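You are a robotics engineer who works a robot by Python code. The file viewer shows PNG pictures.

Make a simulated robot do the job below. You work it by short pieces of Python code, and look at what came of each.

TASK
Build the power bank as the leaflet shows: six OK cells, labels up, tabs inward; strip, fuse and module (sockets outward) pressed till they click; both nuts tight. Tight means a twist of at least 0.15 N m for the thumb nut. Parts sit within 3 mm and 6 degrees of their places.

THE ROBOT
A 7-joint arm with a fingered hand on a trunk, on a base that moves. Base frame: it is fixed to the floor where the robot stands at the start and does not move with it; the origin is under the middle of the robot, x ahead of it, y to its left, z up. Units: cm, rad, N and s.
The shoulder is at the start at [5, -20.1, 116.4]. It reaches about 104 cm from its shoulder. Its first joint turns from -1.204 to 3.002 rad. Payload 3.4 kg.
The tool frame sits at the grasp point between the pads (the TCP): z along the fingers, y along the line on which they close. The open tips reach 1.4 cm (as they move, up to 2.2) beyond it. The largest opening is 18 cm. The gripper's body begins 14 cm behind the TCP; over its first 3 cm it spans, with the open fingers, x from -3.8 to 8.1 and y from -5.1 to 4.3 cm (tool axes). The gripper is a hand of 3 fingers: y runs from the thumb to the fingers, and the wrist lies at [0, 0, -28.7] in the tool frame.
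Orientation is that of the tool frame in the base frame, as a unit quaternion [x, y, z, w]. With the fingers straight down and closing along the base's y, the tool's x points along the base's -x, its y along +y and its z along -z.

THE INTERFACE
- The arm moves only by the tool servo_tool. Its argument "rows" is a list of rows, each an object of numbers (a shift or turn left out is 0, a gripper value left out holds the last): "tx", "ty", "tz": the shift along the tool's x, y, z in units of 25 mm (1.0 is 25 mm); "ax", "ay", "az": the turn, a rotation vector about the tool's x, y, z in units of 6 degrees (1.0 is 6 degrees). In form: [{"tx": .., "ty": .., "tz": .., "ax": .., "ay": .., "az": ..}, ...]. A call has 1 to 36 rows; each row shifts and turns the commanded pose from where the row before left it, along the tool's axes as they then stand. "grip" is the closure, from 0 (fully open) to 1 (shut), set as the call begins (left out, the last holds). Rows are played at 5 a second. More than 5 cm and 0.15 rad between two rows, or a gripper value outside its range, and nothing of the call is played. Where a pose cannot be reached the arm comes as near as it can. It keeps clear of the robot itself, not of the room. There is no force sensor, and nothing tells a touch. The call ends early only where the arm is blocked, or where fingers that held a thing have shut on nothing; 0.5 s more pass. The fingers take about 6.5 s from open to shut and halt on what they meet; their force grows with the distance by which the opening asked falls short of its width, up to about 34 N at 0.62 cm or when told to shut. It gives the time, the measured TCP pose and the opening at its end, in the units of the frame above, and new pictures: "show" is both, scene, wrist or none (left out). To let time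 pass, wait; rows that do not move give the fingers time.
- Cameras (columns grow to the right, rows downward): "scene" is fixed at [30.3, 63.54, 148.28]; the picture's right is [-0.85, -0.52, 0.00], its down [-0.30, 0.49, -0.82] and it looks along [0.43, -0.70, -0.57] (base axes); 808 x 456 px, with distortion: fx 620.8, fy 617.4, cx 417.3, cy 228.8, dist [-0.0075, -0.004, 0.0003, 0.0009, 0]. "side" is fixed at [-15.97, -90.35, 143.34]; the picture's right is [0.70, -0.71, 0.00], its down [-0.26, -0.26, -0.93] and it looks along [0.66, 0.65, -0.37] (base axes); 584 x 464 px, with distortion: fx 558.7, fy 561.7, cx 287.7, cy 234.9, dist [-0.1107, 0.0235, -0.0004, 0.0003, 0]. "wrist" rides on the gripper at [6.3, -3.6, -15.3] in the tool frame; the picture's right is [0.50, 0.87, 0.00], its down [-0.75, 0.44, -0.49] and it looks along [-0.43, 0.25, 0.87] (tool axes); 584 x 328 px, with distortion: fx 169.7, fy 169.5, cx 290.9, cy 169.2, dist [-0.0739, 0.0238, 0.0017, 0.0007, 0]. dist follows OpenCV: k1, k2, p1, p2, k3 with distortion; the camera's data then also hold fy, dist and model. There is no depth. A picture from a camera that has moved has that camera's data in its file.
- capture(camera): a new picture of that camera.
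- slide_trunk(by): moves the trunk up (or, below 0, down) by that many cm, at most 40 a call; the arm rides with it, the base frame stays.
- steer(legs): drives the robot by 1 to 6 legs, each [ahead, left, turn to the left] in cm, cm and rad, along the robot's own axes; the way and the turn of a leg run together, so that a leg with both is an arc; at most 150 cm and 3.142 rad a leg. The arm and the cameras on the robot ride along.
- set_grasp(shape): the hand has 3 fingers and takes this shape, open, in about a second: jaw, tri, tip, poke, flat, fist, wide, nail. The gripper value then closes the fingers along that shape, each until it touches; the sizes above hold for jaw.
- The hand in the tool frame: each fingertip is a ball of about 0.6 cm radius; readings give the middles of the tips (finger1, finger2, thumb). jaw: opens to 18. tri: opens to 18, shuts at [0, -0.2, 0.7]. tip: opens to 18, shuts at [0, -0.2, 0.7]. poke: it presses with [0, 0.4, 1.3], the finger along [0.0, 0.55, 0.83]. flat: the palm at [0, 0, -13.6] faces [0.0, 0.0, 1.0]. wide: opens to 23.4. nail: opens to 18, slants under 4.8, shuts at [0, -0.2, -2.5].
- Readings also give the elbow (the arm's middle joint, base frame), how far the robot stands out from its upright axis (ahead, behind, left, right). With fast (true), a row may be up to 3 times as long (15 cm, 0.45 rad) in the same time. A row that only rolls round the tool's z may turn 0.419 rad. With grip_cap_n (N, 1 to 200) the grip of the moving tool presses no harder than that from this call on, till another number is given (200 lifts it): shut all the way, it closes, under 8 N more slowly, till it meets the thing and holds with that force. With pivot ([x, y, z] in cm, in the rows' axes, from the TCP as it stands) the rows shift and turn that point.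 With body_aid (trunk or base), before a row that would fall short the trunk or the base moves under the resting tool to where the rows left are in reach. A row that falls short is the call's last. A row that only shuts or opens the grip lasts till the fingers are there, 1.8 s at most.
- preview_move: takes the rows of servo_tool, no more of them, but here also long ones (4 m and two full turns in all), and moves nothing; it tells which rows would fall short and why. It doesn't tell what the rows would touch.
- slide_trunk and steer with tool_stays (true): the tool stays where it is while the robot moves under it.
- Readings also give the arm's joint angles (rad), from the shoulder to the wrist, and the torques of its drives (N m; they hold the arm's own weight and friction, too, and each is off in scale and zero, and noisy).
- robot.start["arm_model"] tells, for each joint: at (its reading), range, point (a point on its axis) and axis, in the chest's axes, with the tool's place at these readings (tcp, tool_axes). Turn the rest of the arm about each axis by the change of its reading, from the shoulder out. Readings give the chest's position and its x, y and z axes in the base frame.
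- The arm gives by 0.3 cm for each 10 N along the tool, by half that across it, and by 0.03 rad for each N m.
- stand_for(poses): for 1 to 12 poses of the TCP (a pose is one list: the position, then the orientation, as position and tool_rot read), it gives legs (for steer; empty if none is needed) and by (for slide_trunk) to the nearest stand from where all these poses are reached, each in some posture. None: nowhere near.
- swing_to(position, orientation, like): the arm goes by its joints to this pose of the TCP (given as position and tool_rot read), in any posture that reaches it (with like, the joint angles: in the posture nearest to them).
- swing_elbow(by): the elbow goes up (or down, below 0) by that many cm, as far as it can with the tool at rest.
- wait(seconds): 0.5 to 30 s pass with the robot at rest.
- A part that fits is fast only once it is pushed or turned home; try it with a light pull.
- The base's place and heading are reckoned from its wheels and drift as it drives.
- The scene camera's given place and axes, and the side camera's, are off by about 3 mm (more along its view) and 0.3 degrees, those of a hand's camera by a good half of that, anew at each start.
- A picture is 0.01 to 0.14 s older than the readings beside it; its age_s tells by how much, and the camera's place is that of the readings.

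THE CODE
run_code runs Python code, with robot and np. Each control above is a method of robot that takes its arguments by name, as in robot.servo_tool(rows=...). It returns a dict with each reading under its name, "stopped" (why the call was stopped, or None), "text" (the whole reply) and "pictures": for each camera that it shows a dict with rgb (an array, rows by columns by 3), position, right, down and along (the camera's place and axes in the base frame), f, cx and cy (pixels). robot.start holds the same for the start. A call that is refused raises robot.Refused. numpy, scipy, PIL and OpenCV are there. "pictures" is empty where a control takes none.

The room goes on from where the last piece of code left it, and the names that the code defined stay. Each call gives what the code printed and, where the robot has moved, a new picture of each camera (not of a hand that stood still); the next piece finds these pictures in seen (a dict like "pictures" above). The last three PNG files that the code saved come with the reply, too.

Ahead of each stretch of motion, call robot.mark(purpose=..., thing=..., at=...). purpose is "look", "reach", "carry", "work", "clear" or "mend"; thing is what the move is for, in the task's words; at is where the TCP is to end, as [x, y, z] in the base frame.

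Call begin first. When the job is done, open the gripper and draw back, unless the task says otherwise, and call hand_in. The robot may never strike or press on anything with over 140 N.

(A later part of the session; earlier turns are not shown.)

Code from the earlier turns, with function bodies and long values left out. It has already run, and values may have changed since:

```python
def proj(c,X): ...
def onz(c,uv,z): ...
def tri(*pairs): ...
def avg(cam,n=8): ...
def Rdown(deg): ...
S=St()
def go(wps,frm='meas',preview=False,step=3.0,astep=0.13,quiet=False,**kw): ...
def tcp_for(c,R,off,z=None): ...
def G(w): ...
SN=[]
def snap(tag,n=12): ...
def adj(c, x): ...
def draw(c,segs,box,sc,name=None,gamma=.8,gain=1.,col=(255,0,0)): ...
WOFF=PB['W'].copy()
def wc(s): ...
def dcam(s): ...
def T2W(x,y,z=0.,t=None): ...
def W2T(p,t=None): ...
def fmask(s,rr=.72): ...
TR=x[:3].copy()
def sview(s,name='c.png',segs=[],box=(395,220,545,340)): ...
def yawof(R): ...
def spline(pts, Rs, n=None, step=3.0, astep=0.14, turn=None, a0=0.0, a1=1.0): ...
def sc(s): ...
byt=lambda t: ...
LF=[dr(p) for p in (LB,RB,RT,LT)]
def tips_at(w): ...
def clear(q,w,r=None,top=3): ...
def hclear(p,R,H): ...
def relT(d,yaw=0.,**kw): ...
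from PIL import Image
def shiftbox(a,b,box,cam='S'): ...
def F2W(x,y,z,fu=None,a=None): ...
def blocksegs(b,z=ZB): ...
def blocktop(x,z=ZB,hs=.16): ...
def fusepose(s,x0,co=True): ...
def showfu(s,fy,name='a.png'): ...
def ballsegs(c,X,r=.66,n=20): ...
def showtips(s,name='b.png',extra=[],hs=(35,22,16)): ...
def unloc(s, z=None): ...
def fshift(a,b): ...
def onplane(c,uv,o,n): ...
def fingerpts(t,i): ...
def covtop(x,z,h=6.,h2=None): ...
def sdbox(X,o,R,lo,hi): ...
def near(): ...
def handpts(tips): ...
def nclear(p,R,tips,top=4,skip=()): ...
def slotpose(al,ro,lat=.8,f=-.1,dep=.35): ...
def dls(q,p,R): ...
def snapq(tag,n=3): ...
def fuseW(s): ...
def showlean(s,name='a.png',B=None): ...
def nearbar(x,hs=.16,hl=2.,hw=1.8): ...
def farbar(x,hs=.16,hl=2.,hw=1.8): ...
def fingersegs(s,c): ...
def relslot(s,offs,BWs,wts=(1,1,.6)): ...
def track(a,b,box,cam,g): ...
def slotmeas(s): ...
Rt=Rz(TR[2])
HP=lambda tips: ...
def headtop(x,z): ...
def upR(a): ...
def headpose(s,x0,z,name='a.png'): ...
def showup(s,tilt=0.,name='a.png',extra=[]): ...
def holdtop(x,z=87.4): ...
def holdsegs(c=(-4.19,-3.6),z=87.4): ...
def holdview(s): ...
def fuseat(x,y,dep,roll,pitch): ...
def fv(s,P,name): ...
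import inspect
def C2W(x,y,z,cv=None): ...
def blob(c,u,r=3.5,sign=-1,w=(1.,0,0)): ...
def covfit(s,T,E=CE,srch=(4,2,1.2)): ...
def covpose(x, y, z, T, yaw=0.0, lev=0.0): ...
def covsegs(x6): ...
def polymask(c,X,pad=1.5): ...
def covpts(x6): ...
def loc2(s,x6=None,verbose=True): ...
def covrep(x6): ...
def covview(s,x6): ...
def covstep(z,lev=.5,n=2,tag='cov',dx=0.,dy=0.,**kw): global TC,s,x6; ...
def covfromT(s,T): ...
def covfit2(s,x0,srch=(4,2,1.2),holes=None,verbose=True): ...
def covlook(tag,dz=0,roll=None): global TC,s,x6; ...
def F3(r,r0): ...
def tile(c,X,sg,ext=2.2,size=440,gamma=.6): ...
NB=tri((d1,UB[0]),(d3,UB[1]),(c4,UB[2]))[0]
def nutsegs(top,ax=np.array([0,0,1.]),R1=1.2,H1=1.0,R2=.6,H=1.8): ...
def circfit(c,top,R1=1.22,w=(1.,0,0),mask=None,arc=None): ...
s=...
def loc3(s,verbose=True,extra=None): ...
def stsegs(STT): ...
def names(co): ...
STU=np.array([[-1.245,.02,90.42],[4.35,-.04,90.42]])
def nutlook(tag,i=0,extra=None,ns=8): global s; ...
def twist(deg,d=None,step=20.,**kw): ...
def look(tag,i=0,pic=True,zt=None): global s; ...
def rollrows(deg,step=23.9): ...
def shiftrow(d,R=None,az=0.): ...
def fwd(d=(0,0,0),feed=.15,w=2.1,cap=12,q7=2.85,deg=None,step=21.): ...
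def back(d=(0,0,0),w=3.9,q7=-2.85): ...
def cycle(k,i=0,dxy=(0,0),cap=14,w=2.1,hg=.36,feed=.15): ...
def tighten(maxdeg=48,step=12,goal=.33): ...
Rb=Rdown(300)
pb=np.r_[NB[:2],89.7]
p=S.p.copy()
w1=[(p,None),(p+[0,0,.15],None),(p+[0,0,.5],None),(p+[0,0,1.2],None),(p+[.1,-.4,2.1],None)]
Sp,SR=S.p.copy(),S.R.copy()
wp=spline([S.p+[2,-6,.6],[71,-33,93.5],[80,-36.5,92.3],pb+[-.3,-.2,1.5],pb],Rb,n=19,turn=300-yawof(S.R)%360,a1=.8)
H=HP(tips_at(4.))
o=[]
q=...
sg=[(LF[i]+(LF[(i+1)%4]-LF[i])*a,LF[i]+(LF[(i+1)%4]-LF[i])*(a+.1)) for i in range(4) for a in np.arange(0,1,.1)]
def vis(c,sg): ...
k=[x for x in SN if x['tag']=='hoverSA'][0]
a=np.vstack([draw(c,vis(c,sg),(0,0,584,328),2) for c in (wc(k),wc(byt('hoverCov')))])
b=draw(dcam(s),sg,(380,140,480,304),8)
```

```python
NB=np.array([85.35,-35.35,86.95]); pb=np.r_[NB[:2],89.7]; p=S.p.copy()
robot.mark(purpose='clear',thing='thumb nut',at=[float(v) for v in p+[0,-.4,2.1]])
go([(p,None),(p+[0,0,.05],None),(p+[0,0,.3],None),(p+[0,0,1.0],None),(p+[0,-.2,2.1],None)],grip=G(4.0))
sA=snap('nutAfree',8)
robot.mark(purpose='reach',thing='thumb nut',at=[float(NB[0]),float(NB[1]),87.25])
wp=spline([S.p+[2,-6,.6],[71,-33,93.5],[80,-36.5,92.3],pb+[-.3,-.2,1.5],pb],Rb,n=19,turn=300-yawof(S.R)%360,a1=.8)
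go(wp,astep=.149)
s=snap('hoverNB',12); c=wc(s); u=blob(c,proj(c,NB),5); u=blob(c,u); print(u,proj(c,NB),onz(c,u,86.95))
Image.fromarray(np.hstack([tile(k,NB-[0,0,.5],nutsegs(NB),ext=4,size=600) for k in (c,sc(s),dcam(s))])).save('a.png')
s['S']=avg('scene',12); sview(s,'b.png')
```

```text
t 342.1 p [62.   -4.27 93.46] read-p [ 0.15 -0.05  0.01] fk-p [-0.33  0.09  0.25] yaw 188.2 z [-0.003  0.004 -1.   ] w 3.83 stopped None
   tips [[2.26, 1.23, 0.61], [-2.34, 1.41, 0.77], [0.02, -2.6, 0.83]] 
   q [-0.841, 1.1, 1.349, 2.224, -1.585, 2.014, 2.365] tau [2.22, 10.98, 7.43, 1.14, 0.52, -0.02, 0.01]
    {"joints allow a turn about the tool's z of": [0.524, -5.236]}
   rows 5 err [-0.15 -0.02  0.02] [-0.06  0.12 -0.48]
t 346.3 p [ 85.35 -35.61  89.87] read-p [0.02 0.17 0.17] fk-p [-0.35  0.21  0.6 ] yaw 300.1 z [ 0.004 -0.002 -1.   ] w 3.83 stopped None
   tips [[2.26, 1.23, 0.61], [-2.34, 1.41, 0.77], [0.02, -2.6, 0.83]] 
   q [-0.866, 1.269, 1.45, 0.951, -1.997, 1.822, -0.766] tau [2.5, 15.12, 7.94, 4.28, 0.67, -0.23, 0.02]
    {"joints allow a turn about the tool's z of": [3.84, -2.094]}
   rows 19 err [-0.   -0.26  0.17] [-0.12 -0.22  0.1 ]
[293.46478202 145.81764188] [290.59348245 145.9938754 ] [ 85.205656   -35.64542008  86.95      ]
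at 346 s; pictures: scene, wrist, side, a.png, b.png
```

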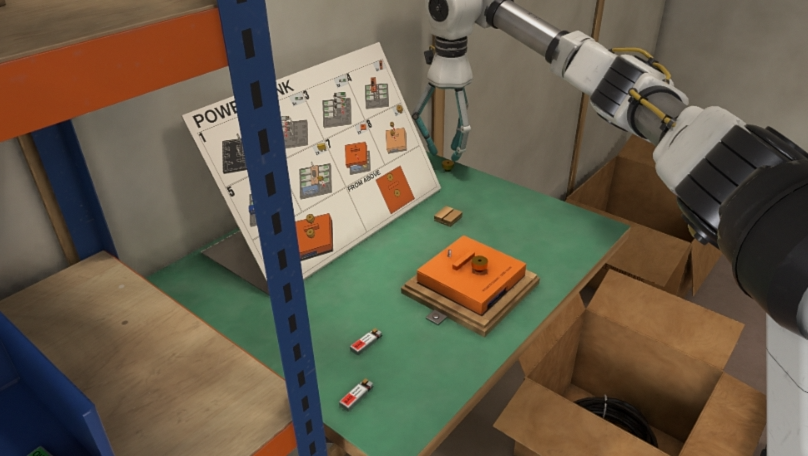

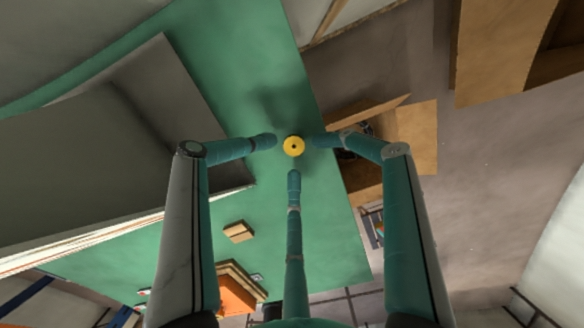

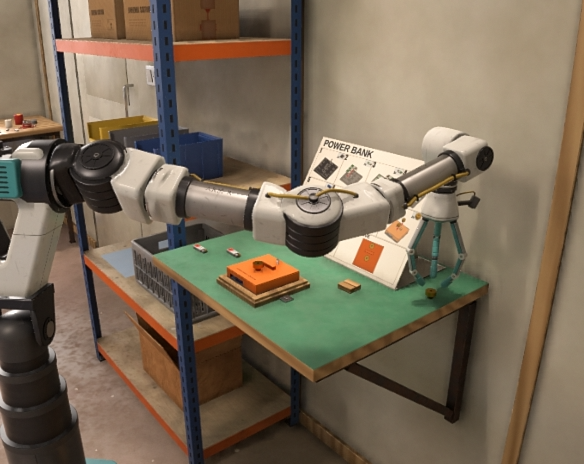

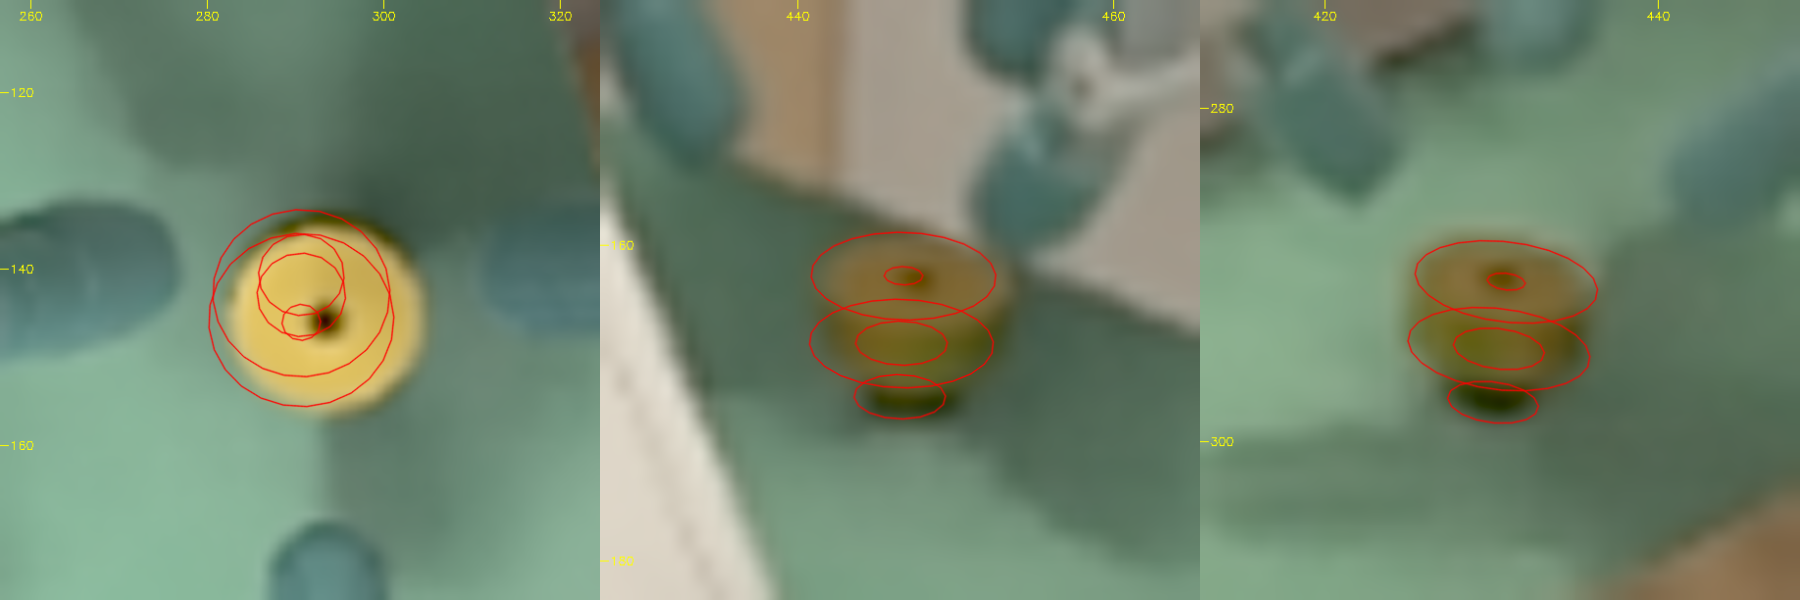

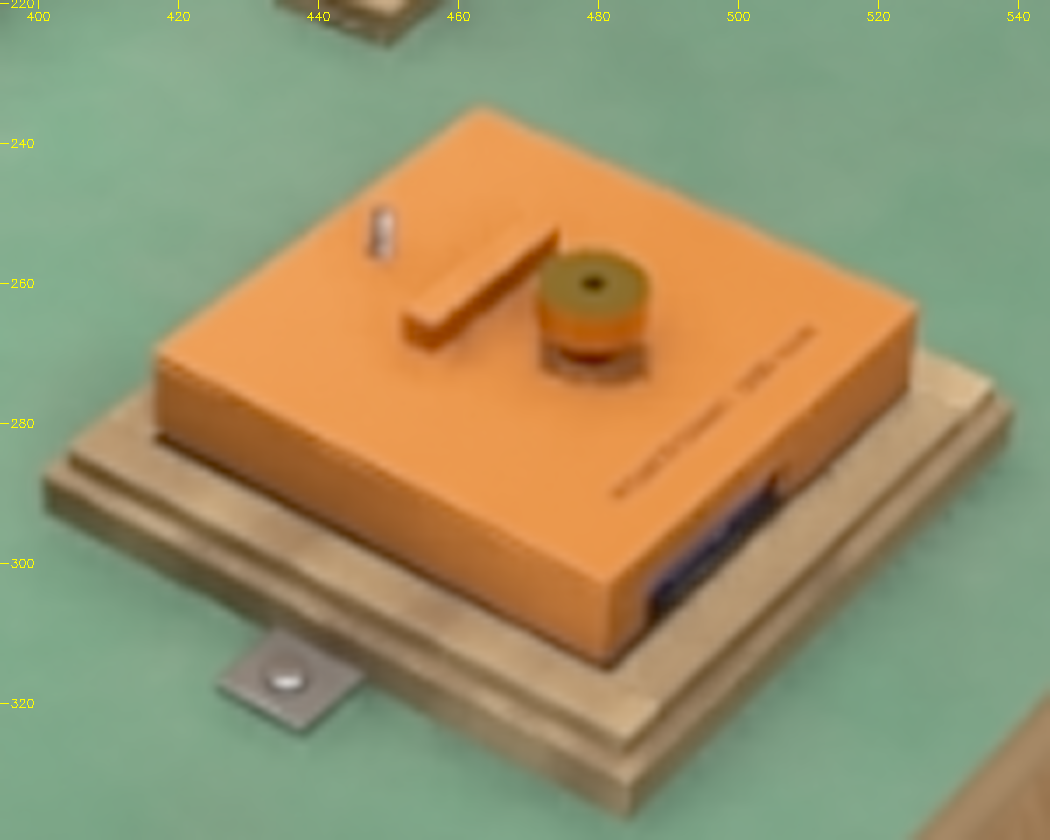

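```python
n=onz(c,u,86.95); print(circfit(c,n)); pb=np.r_[n[:2],87.3]; Rb=Rdown(yawof(S.R))
go([(pb+[0,0,1.3],Rb),(pb+[0,0,.45],None),(pb,None)])
s=snap('atNB',12); c=wc(s); u=blob(c,proj(c,n)); n=onz(c,u,86.95); print(u,n,'in tool',(S.R.T@(n-S.p)).round(2),circfit(c,n))
s['S']=avg('scene',8); s['D']=avg('side',8); showtips(s,'a.png',nutsegs(n));
```

```text
[ 85.193314   -35.64300482   1.24642972]
t 347.3 p [ 85.18 -35.43  87.38] read-p [0.07 0.07 0.05] fk-p [-0.32  0.1   0.62] yaw 300.0 z [ 0.005 -0.001 -1.   ] w 3.83 stopped None
   tips [[2.26, 1.23, 0.61], [-2.34, 1.41, 0.77], [0.02, -2.6, 0.83]] 
   q [-0.853, 1.246, 1.381, 0.962, -1.967, 1.77, -0.757] tau [2.13, 14.98, 7.84, 3.7, 0.73, -0.24, -0.01]
    {"joints allow a turn about the tool's z of": [3.84, -2.094]}
   rows 3 err [-0.03  0.21  0.08] [-0.03 -0.27 -0.1 ]
[293.69120113 153.30793444] [ 85.1867475  -35.54050925  86.95      ] in tool [0.1  0.05 0.43] [ 85.1774029  -35.51718002   1.23284663]
at 347 s; pictures: scene, wrist, side, a.png
```

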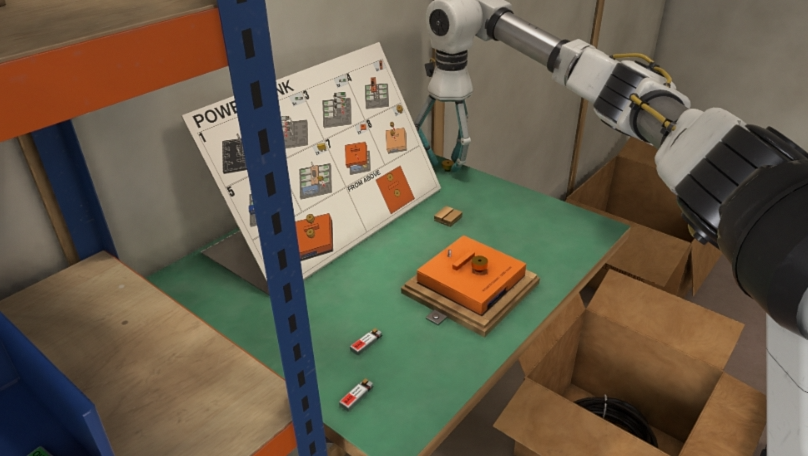

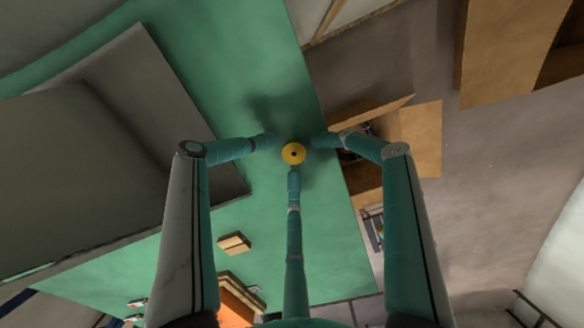

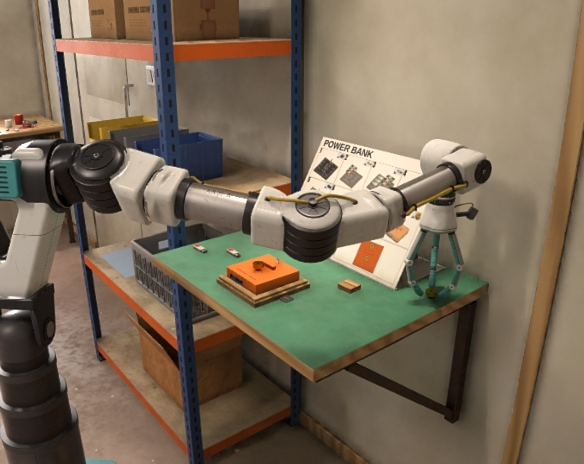

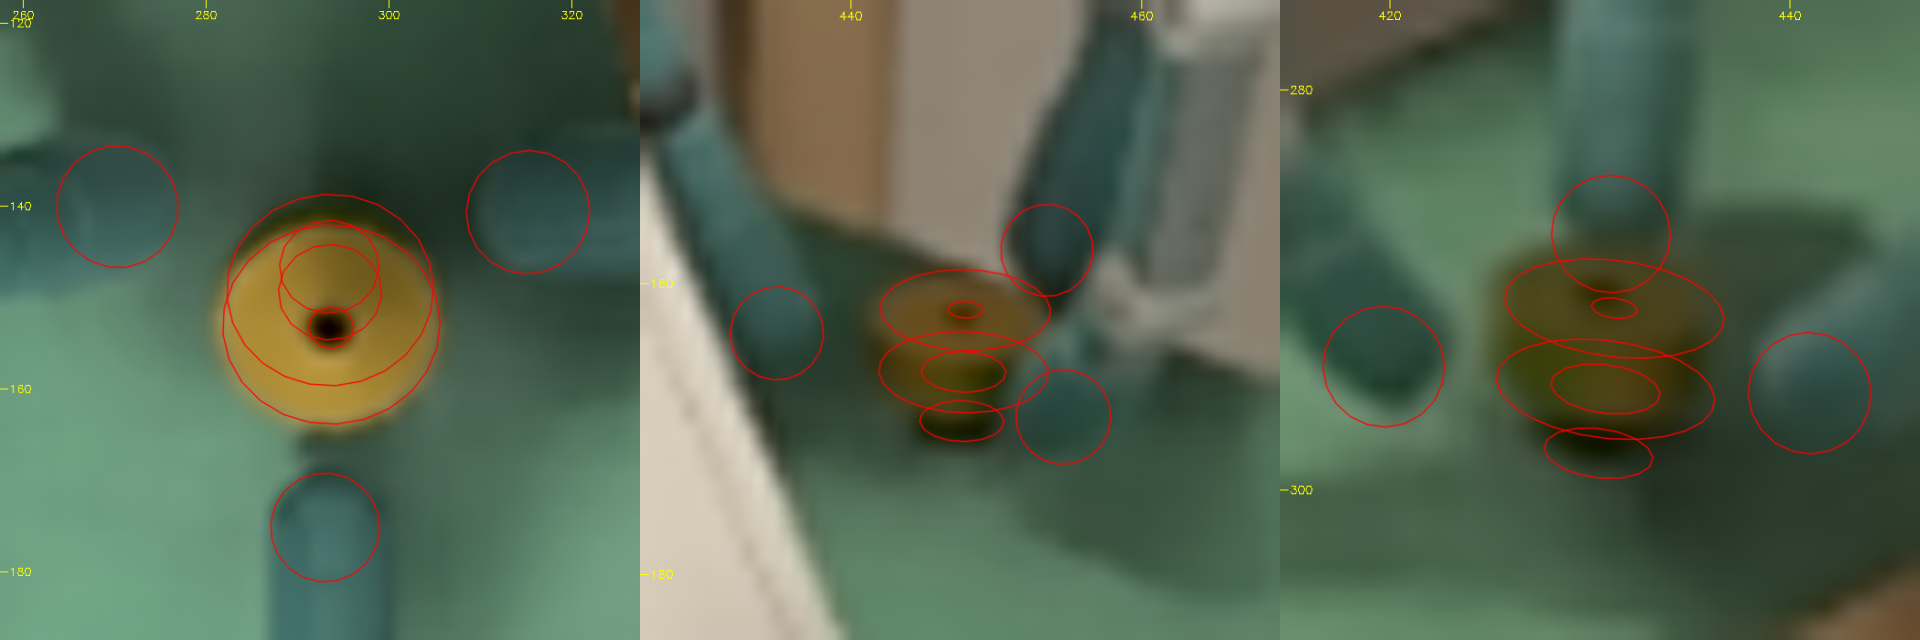

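```python
p=S.p+[0,-.08,-.17]; go([(p,None),(p,None),(p,None),(p,None)],grip=G(2.1),grip_cap_n=12)
s=snap('gripNB',12); c=wc(s); u=blob(c,proj(c,n)); n=onz(c,u,86.95); print(u,n,'in tool',(S.R.T@(n-S.p)).round(2))
s['S']=avg('scene',8); s['D']=avg('side',8)
Image.fromarray(np.hstack([tile(k,n-[0,0,.5],[],ext=3.5,size=600) for k in (c,sc(s),dcam(s))])).save('c.png')
# where cover and far stud stand now
t=sA; loc2(t); t['S']=byt('hoverNB')['S']; xc3,_=covfit2(t,np.array([*T2W(0,0,89.25),TR[2]+np.pi,0,0]))
print('far stud shift',shiftbox(byt('hoverNA'),byt('hoverNB'),(444,247,454,259)).round(2),'cover',[shiftbox(byt('hoverNA'),byt('hoverNB'),b).round(2) for b in ((450,262,464,273),(456,230,472,242),(518,258,530,268))])
SB=T2W(4.35,-.15,90.42); ph=SB+[0,0,2.75]; Rn=Rdown(445)
wp=spline([S.p+[0,-.2,4.],[78,-36.5,93],[70,-27,94],ph+[.3,-4,.9],ph],Rn,n=23,turn=145,a0=.2)
H=HP(np.array(S.r['fingertips'])); print([(w[0].round(1).tolist(),float(round(hclear(w[0],w[1],H),1))) for w in wp])
go(wp,astep=.149,preview=True)
```

```text
t 349.4 p [ 85.32 -35.53  87.23] read-p [0.   0.04 0.01] fk-p [-0.53  0.12  0.51] yaw 300.1 z [ 0.005 -0.    -1.   ] w 2.31 stopped None
   tips [[1.43, 0.88, 0.58], [-1.4, 0.84, 0.7], [0.04, -1.63, 0.66]] 
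   q [-0.852, 1.244, 1.375, 0.96, -1.965, 1.766, -0.757] tau [1.08, 15.25, 8.12, 3.99, 0.6, -0.09, 0.0]
    {"joints allow a turn about the tool's z of": [3.84, -2.094]}
   rows 4 err [ 0.14 -0.02  0.02] [ 0.03 -0.04  0.06]
[293.89983401 153.98164466] [ 85.30894043 -35.65311691  86.95      ] in tool [0.1  0.07 0.28]
n [[1, 0, 4, 0, 0, 0, 12, 14, 0]] med 0.05
nest off [-0.213  0.182 -0.003] -0.69 tcp in tray [-1.06 -0.2  93.46]
   n [130, 118] med 0.15
cover [ 0.01 -0.09 89.29] [173.1    0.18   0.09] in tool [-1.06 -0.2   4.17]
  holes in tray [[-1.19, -0.08, 89.29], [4.41, -0.1, 89.31]] yaw err -0.11
far stud shift [-0.46 -0.44] cover [array([-0.35, -0.37]), array([-0.41, -0.28]), array([-0.56, -0.17])]
[([85.2, -35.6, 88.3], 3.7), ([84.9, -35.7, 89.5], 3.6), ([84.1, -35.8, 90.8], 3.5), ([82.7, -36.0, 91.8], 3.9), ([81.0, -36.1, 92.3], 4.8), ([79.1, -35.8, 92.7], 5.8), ([77.2, -34.8, 93.0], 6.8), ([75.5, -33.4, 93.3], 8.0), ([74.0, -31.7, 93.5], 9.3), ([72.6, -29.8, 93.7], 10.5), ([71.5, -27.7, 93.8], 10.9), ([70.6, -25.5, 93.9], 11.4), ([69.9, -23.3, 94.0], 12.1), ([69.4, -21.0, 94.0], 12.7), ([69.0, -18.7, 94.0], 13.2), ([68.8, -16.5, 94.0], 13.7), ([68.5, -14.4, 94.0], 14.1), ([68.3, -12.4, 93.9], 14.6), ([68.1, -10.6, 93.9], 15.2), ([67.9, -8.9, 93.7], 15.7), ([67.8, -7.4, 93.6], 16.1), ([67.7, -6.1, 93.4], 16.4), ([67.6, -5.1, 93.2], 16.6)]
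23 every row is in reach
fingertips at the last pose, as now bent (base frame): [[68.5, -3.8, 92.6], [68.3, -6.6, 92.5], [66.0, -5.0, 92.5]]
at 349 s; pictures: scene, wrist, side, c.png
```

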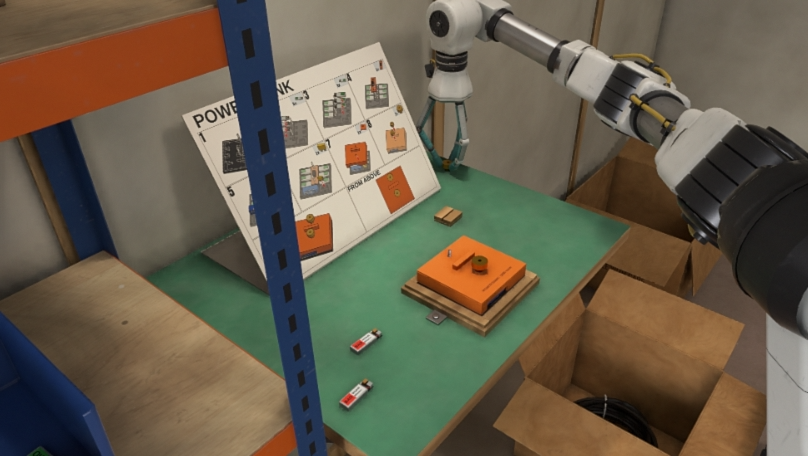

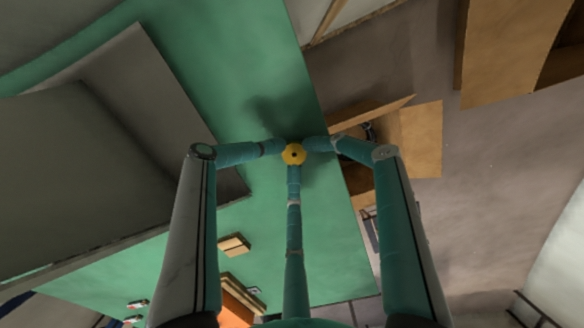

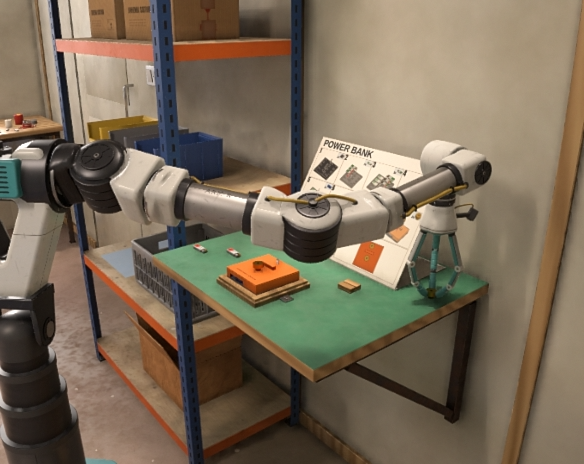

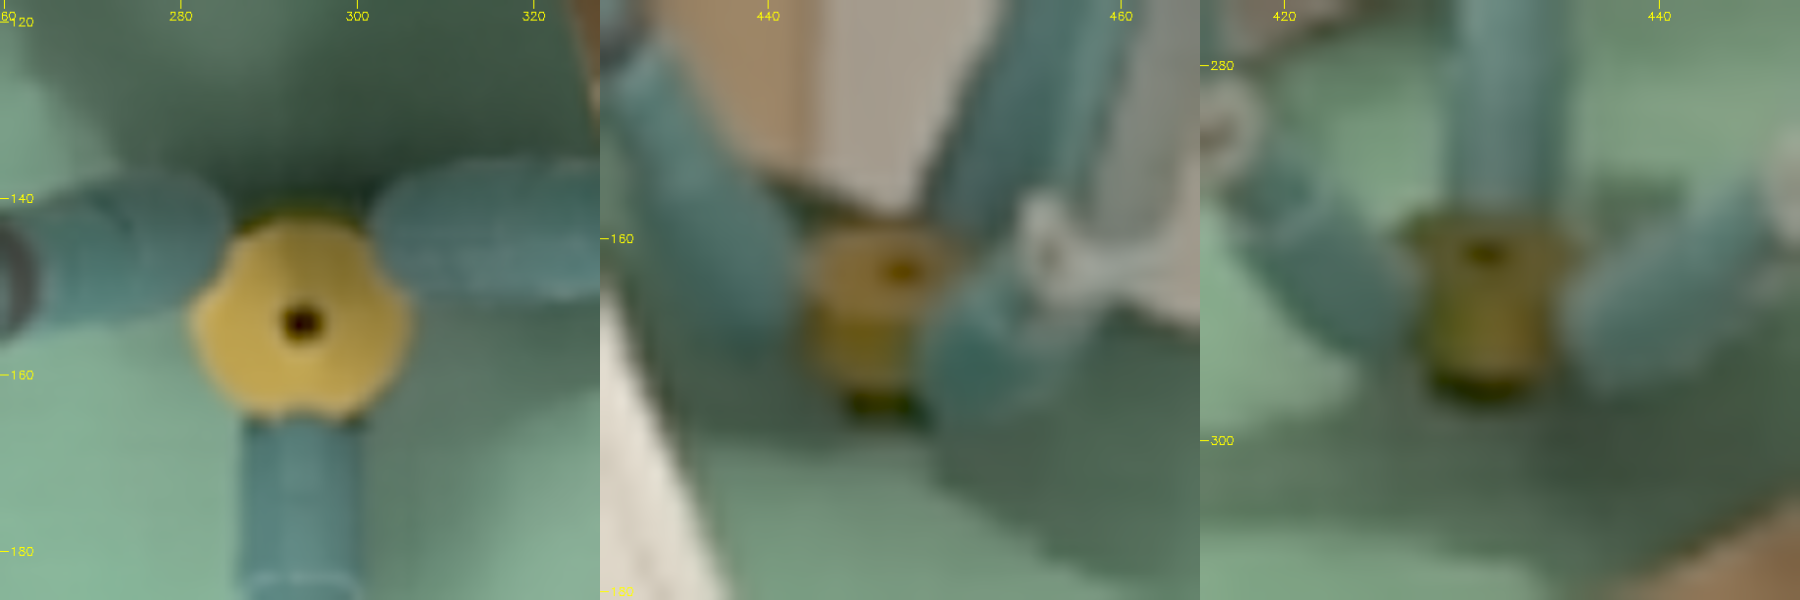

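```python
COVP=np.array([xc3[0],xc3[1],xc3[3]])
SB=T2W(4.36,-.12,90.42); Rn=Rdown(455); ph=tcp_for(SB+[0,.18,0],Rn,(.1,.05),93.15)
robot.mark(purpose='carry',thing='thumb nut',at=[float(v) for v in SB+[0,0,1.3]])
wp=spline([S.p+[0,-.2,4.],[78,-36.5,93],[70,-27,94],ph+[.3,-4,.9],ph],Rn,n=24,turn=155,a0=.2)
go(wp,astep=.149)
s=snap('hoverSB',14); s['S']=avg('scene',12); s['D']=avg('side',8)
def nutpts(top): return np.array([top+[1.25*np.cos(a),1.25*np.sin(a),z] for a in np.arange(0,6.28,.4) for z in (0,-1.)])
XA=nutpts(T2W(-1.22,-.08,91.1))
loc3(s,extra=[XA,nutpts(S.p-[0,0,.28])]); loc3(sA,extra=[XA]); hb=byt('hoverNB')
STU[1]=[4.36,-.12,90.42]
Image.fromarray(np.vstack([np.hstack([tile(k,T2W(*STU[1])-[0,0,.5],g,ext=1.3,size=450) for k in (wc(sA),wc(s),sc(hb),sc(s))]) for g in ([],stsegs(STU))])).save('a.png')
```

```text
t 355.7 p [67.52 -5.32 93.29] read-p [-0.03  0.15  0.01] fk-p [-0.41  0.32  0.25] yaw 94.8 z [-0.002  0.002 -1.   ] w 2.22 stopped None
   tips [[1.37, 0.71, 0.57], [-1.4, 0.84, 0.7], [0.04, -1.63, 0.66]] 
   q [-0.941, 1.175, 1.381, 2.058, -1.611, 1.93, -2.398] tau [2.67, 9.3, 8.72, 0.89, 0.66, -0.18, -0.03]
    {"joints allow a turn about the tool's z of": [5.411, -0.524]}
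   rows 24 err [-0.03 -0.34  0.14] [ 0.14  0.1  -0.21]
n [[20, 23, 26, 25, 21, 18, 18, 0, 14, 6, 0, 16]] med 0.11
cover off [0.081 0.165 0.013] -0.6 tcp in tray [4.25, -0.51, 93.28]
n [[2, 15, 7, 0, 19, 22, 21, 15, 2, 3, 16, 11]] med 0.12
cover off [-0.225  0.172  0.041] -0.61 tcp in tray [-1.05, -0.19, 93.42]
at 356 s; pictures: scene, wrist, side, a.png
```

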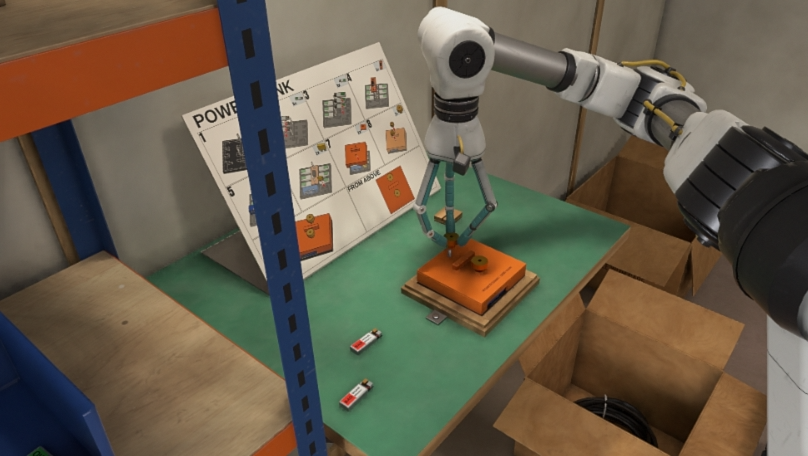

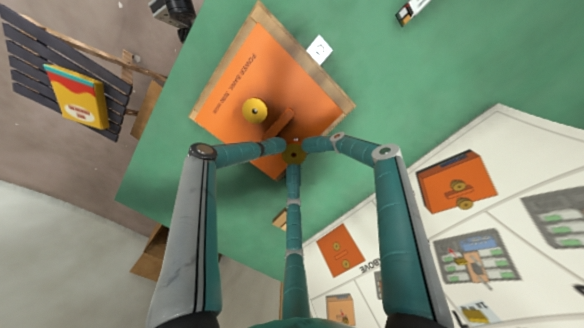

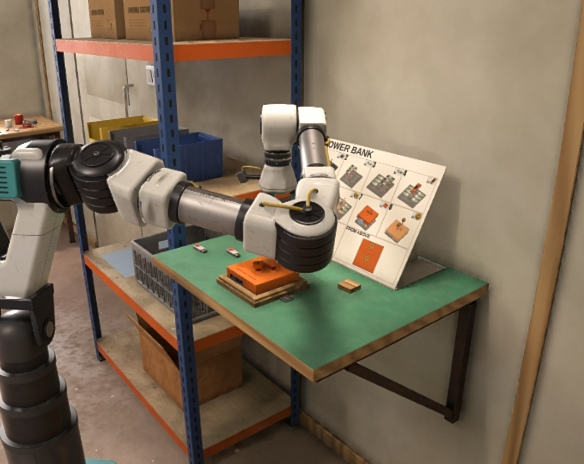

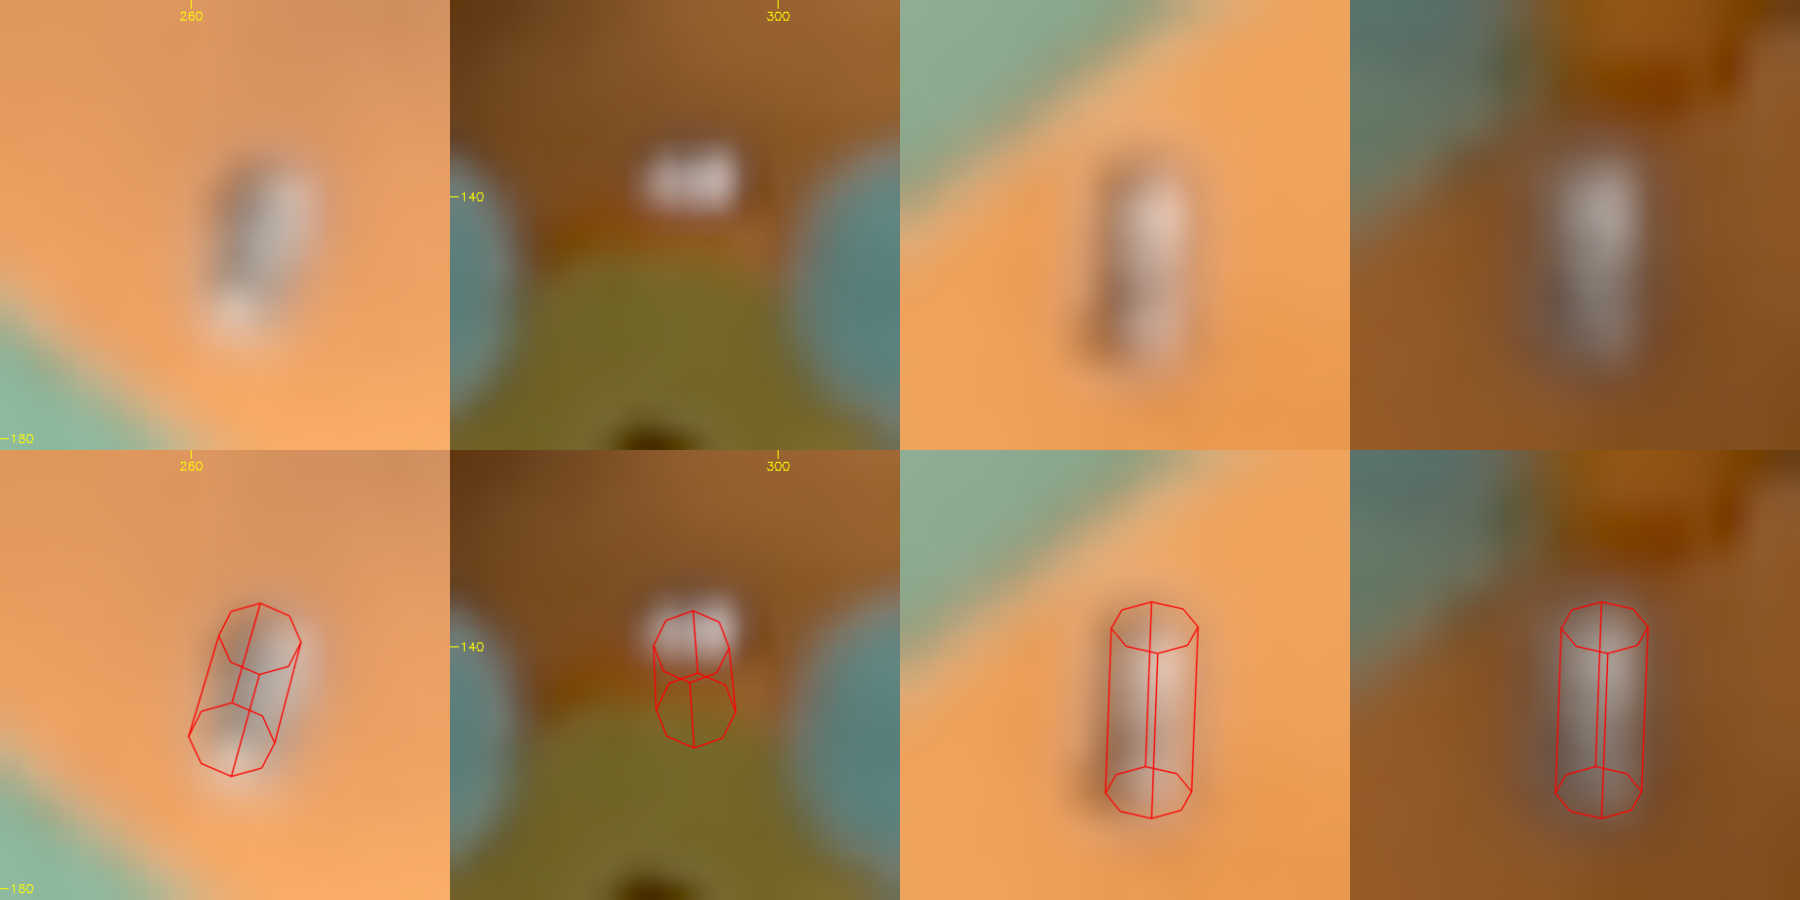

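```python
STU[1]=[4.38,-.07,90.42]; NT=np.array([.1,.06,.28])
c=wc(s); c2=sc(s); X0=s['p']+s['R']@NT; u=blob(c,proj(c,X0)); Xw=onz(c,u,X0[2]); u2=blob(c2,proj(c2,Xw),2.2); X,e=tri((c,u),(c2,u2)); print(u,W2T(Xw).round(2),W2T(X).round(2),e)
d=STU[1]-W2T((Xw+X)/2); d[2]=92.3-X[2]; print(d)
r0=S.r; relT(d,n=2)
exec(inspect.getsource(nutlook).replace('.12/v[2]','0./v[2]'))
nutlook('preSB',1,extra=[XA,nutpts(S.p-[0,0,.28])])
```

```text
[293.28256053 154.40248732] [ 4.28 -0.47 93.  ] [ 4.38 -0.49 92.85] [0.07, 0.07]
[ 0.04773768  0.40764759 -0.55081331]
t 356.7 p [67.65 -4.73 92.64] read-p [-0.01  0.   -0.04] fk-p [-0.44  0.2   0.31] yaw 94.9 z [-0.001  0.005 -1.   ] w 2.25 stopped None
   tips [[1.37, 0.71, 0.57], [-1.4, 0.84, 0.7], [0.04, -1.63, 0.66]] 
   q [-0.942, 1.182, 1.36, 2.059, -1.616, 1.911, -2.388] tau [3.03, 10.19, 8.56, 1.4, 0.67, -0.25, 0.01]
    {"joints allow a turn about the tool's z of": [5.411, -0.524]}
   rows 2 err [ 0.04  0.18 -0.1 ] [ 0.15 -0.05  0.06]
n [[20, 23, 26, 25, 21, 18, 15, 0, 11, 6, 0, 13]] med 0.12
cover off [ 0.097  0.28  -0.022] -0.39 tcp in tray [4.3, -0.04, 92.66]
tcp [ 4.3  -0.04 92.66] nut wrist [ 4.37  0.05 92.38] [293.93 154.33] two views [ 4.45  0.02 92.25] [0.04, 0.04] [448.65 240.47] off stud [-0.01  0.12  1.96] Fz -1.0 F [ 0.1 -0.9 -0.3] tau7 0.01
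at 357 s; pictures: scene, wrist, side, a.png
```

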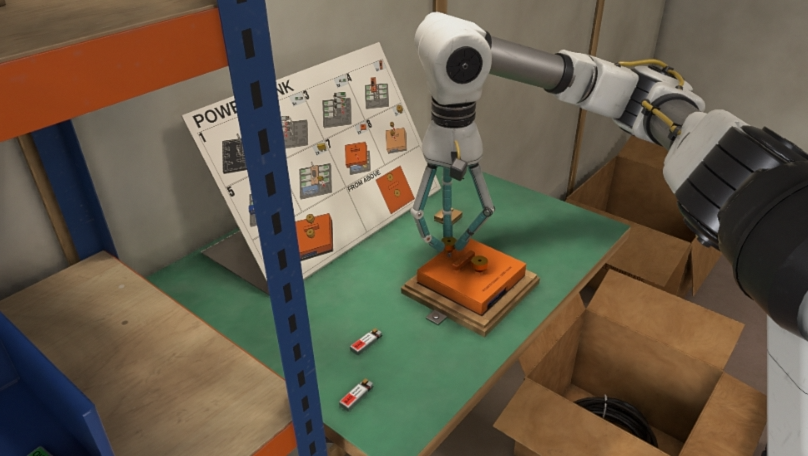

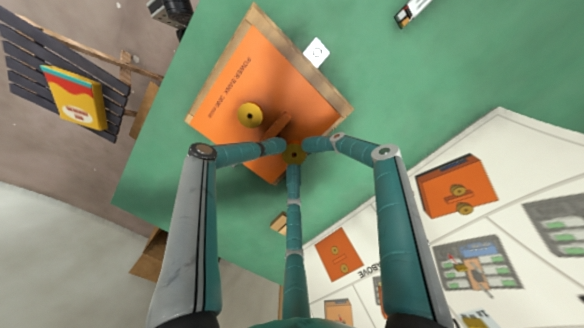

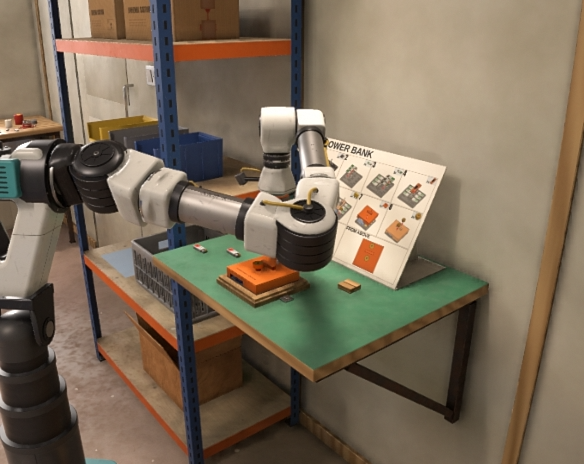

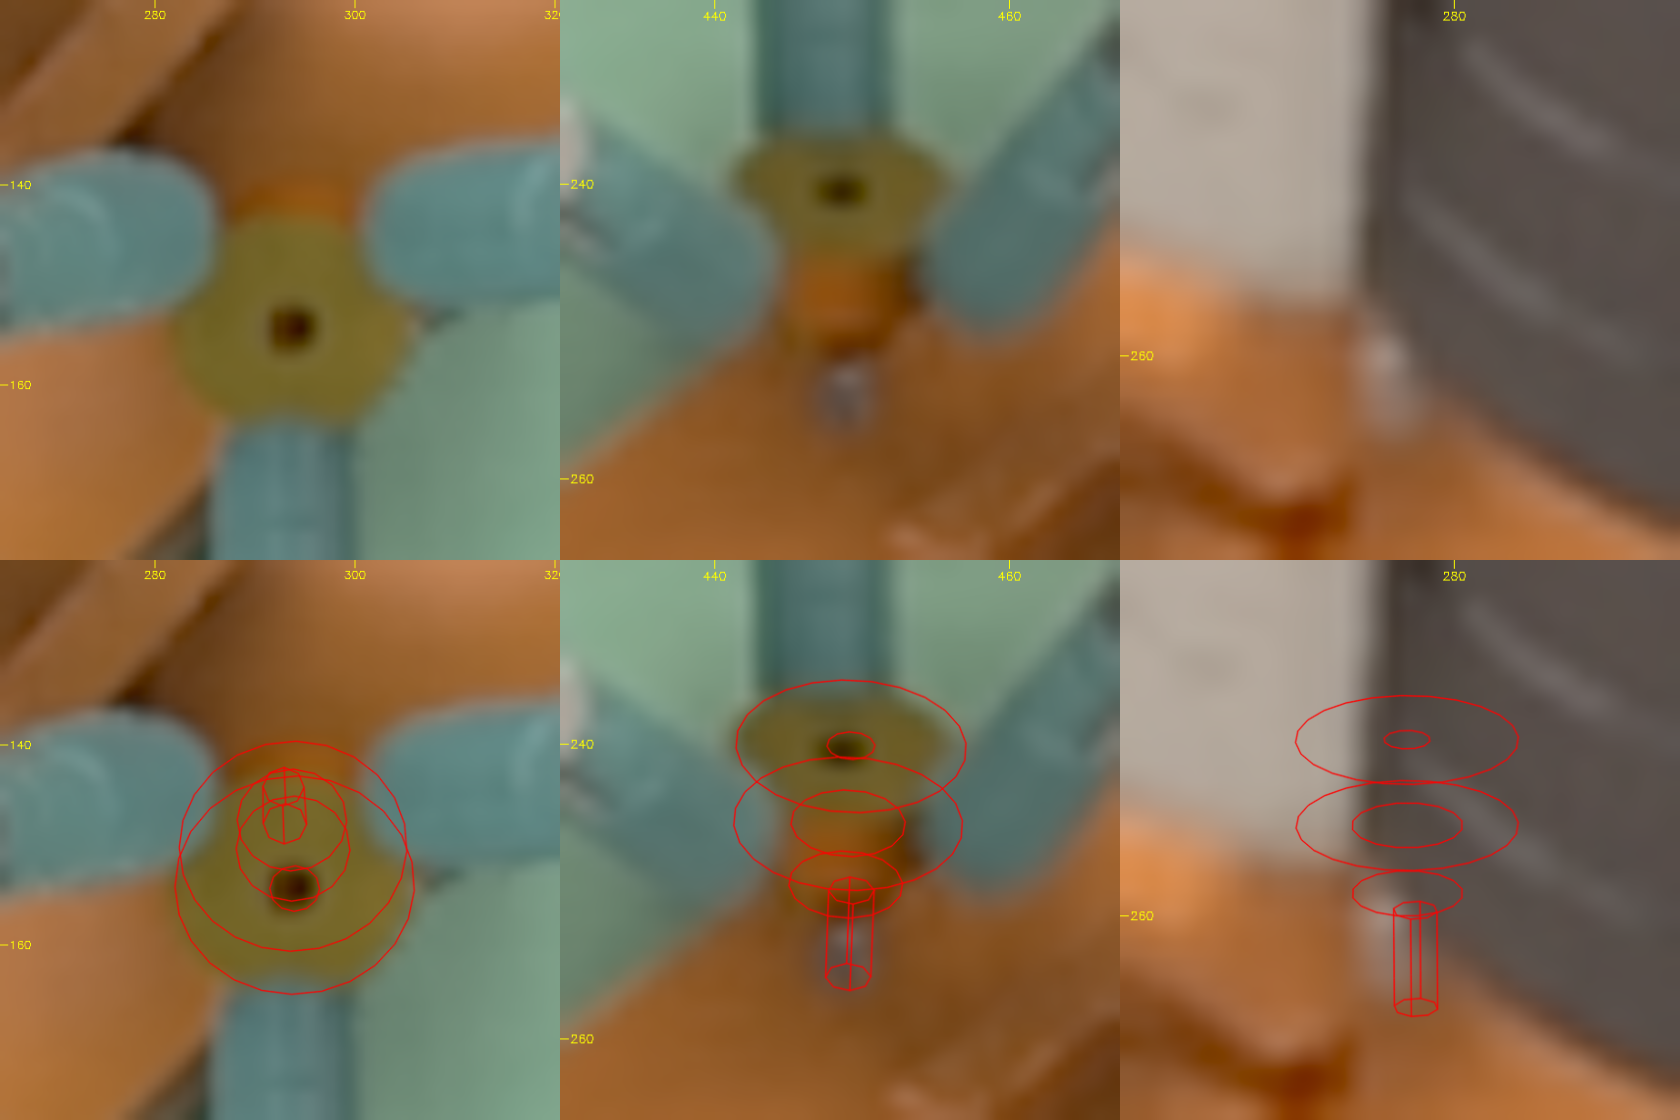

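```python
r0=S.r; p=S.p.copy(); d=Rt@np.array([-.05,-.12,0])
go([(p+d+[0,0,-.05],None),(p+d+[0,0,-.25],None),(p+d+[0,0,-.5],None)])
nutlook('onSB',1,extra=[XA,nutpts(S.p-[0,0,.28])])
```

```text
t 357.9 p [67.53 -4.76 92.12] read-p [ 0.02  0.09 -0.11] fk-p [-0.37  0.18  0.36] yaw 94.9 z [-0.002  0.001 -1.   ] w 2.29 stopped None
   tips [[1.37, 0.71, 0.57], [-1.4, 0.84, 0.7], [0.04, -1.63, 0.66]] 
   q [-0.944, 1.175, 1.351, 2.063, -1.623, 1.901, -2.391] tau [3.09, 9.28, 8.87, 1.31, 0.67, -0.34, -0.03]
    {"joints allow a turn about the tool's z of": [5.411, -0.524]}
   rows 3 err [-0.07  0.09 -0.02] [-0.22  0.05  0.02]
n [[21, 24, 27, 26, 22, 18, 15, 0, 15, 8, 0, 11]] med 0.2
cover off [ 0.024  0.292 -0.083] -0.41 tcp in tray [4.24, -0.09, 92.2]
tcp [ 4.24 -0.09 92.2 ] nut wrist [ 4.29 -0.06 91.92] [293.4  154.49] two views [ 4.39 -0.08 91.77] [0.06, 0.06] [449.1  242.78] off stud [-0.09  0.01  1.5 ] Fz 0.2 F [-0.1  0.3 -0. ] tau7 -0.03
at 358 s; pictures: scene, wrist, side, a.png
```

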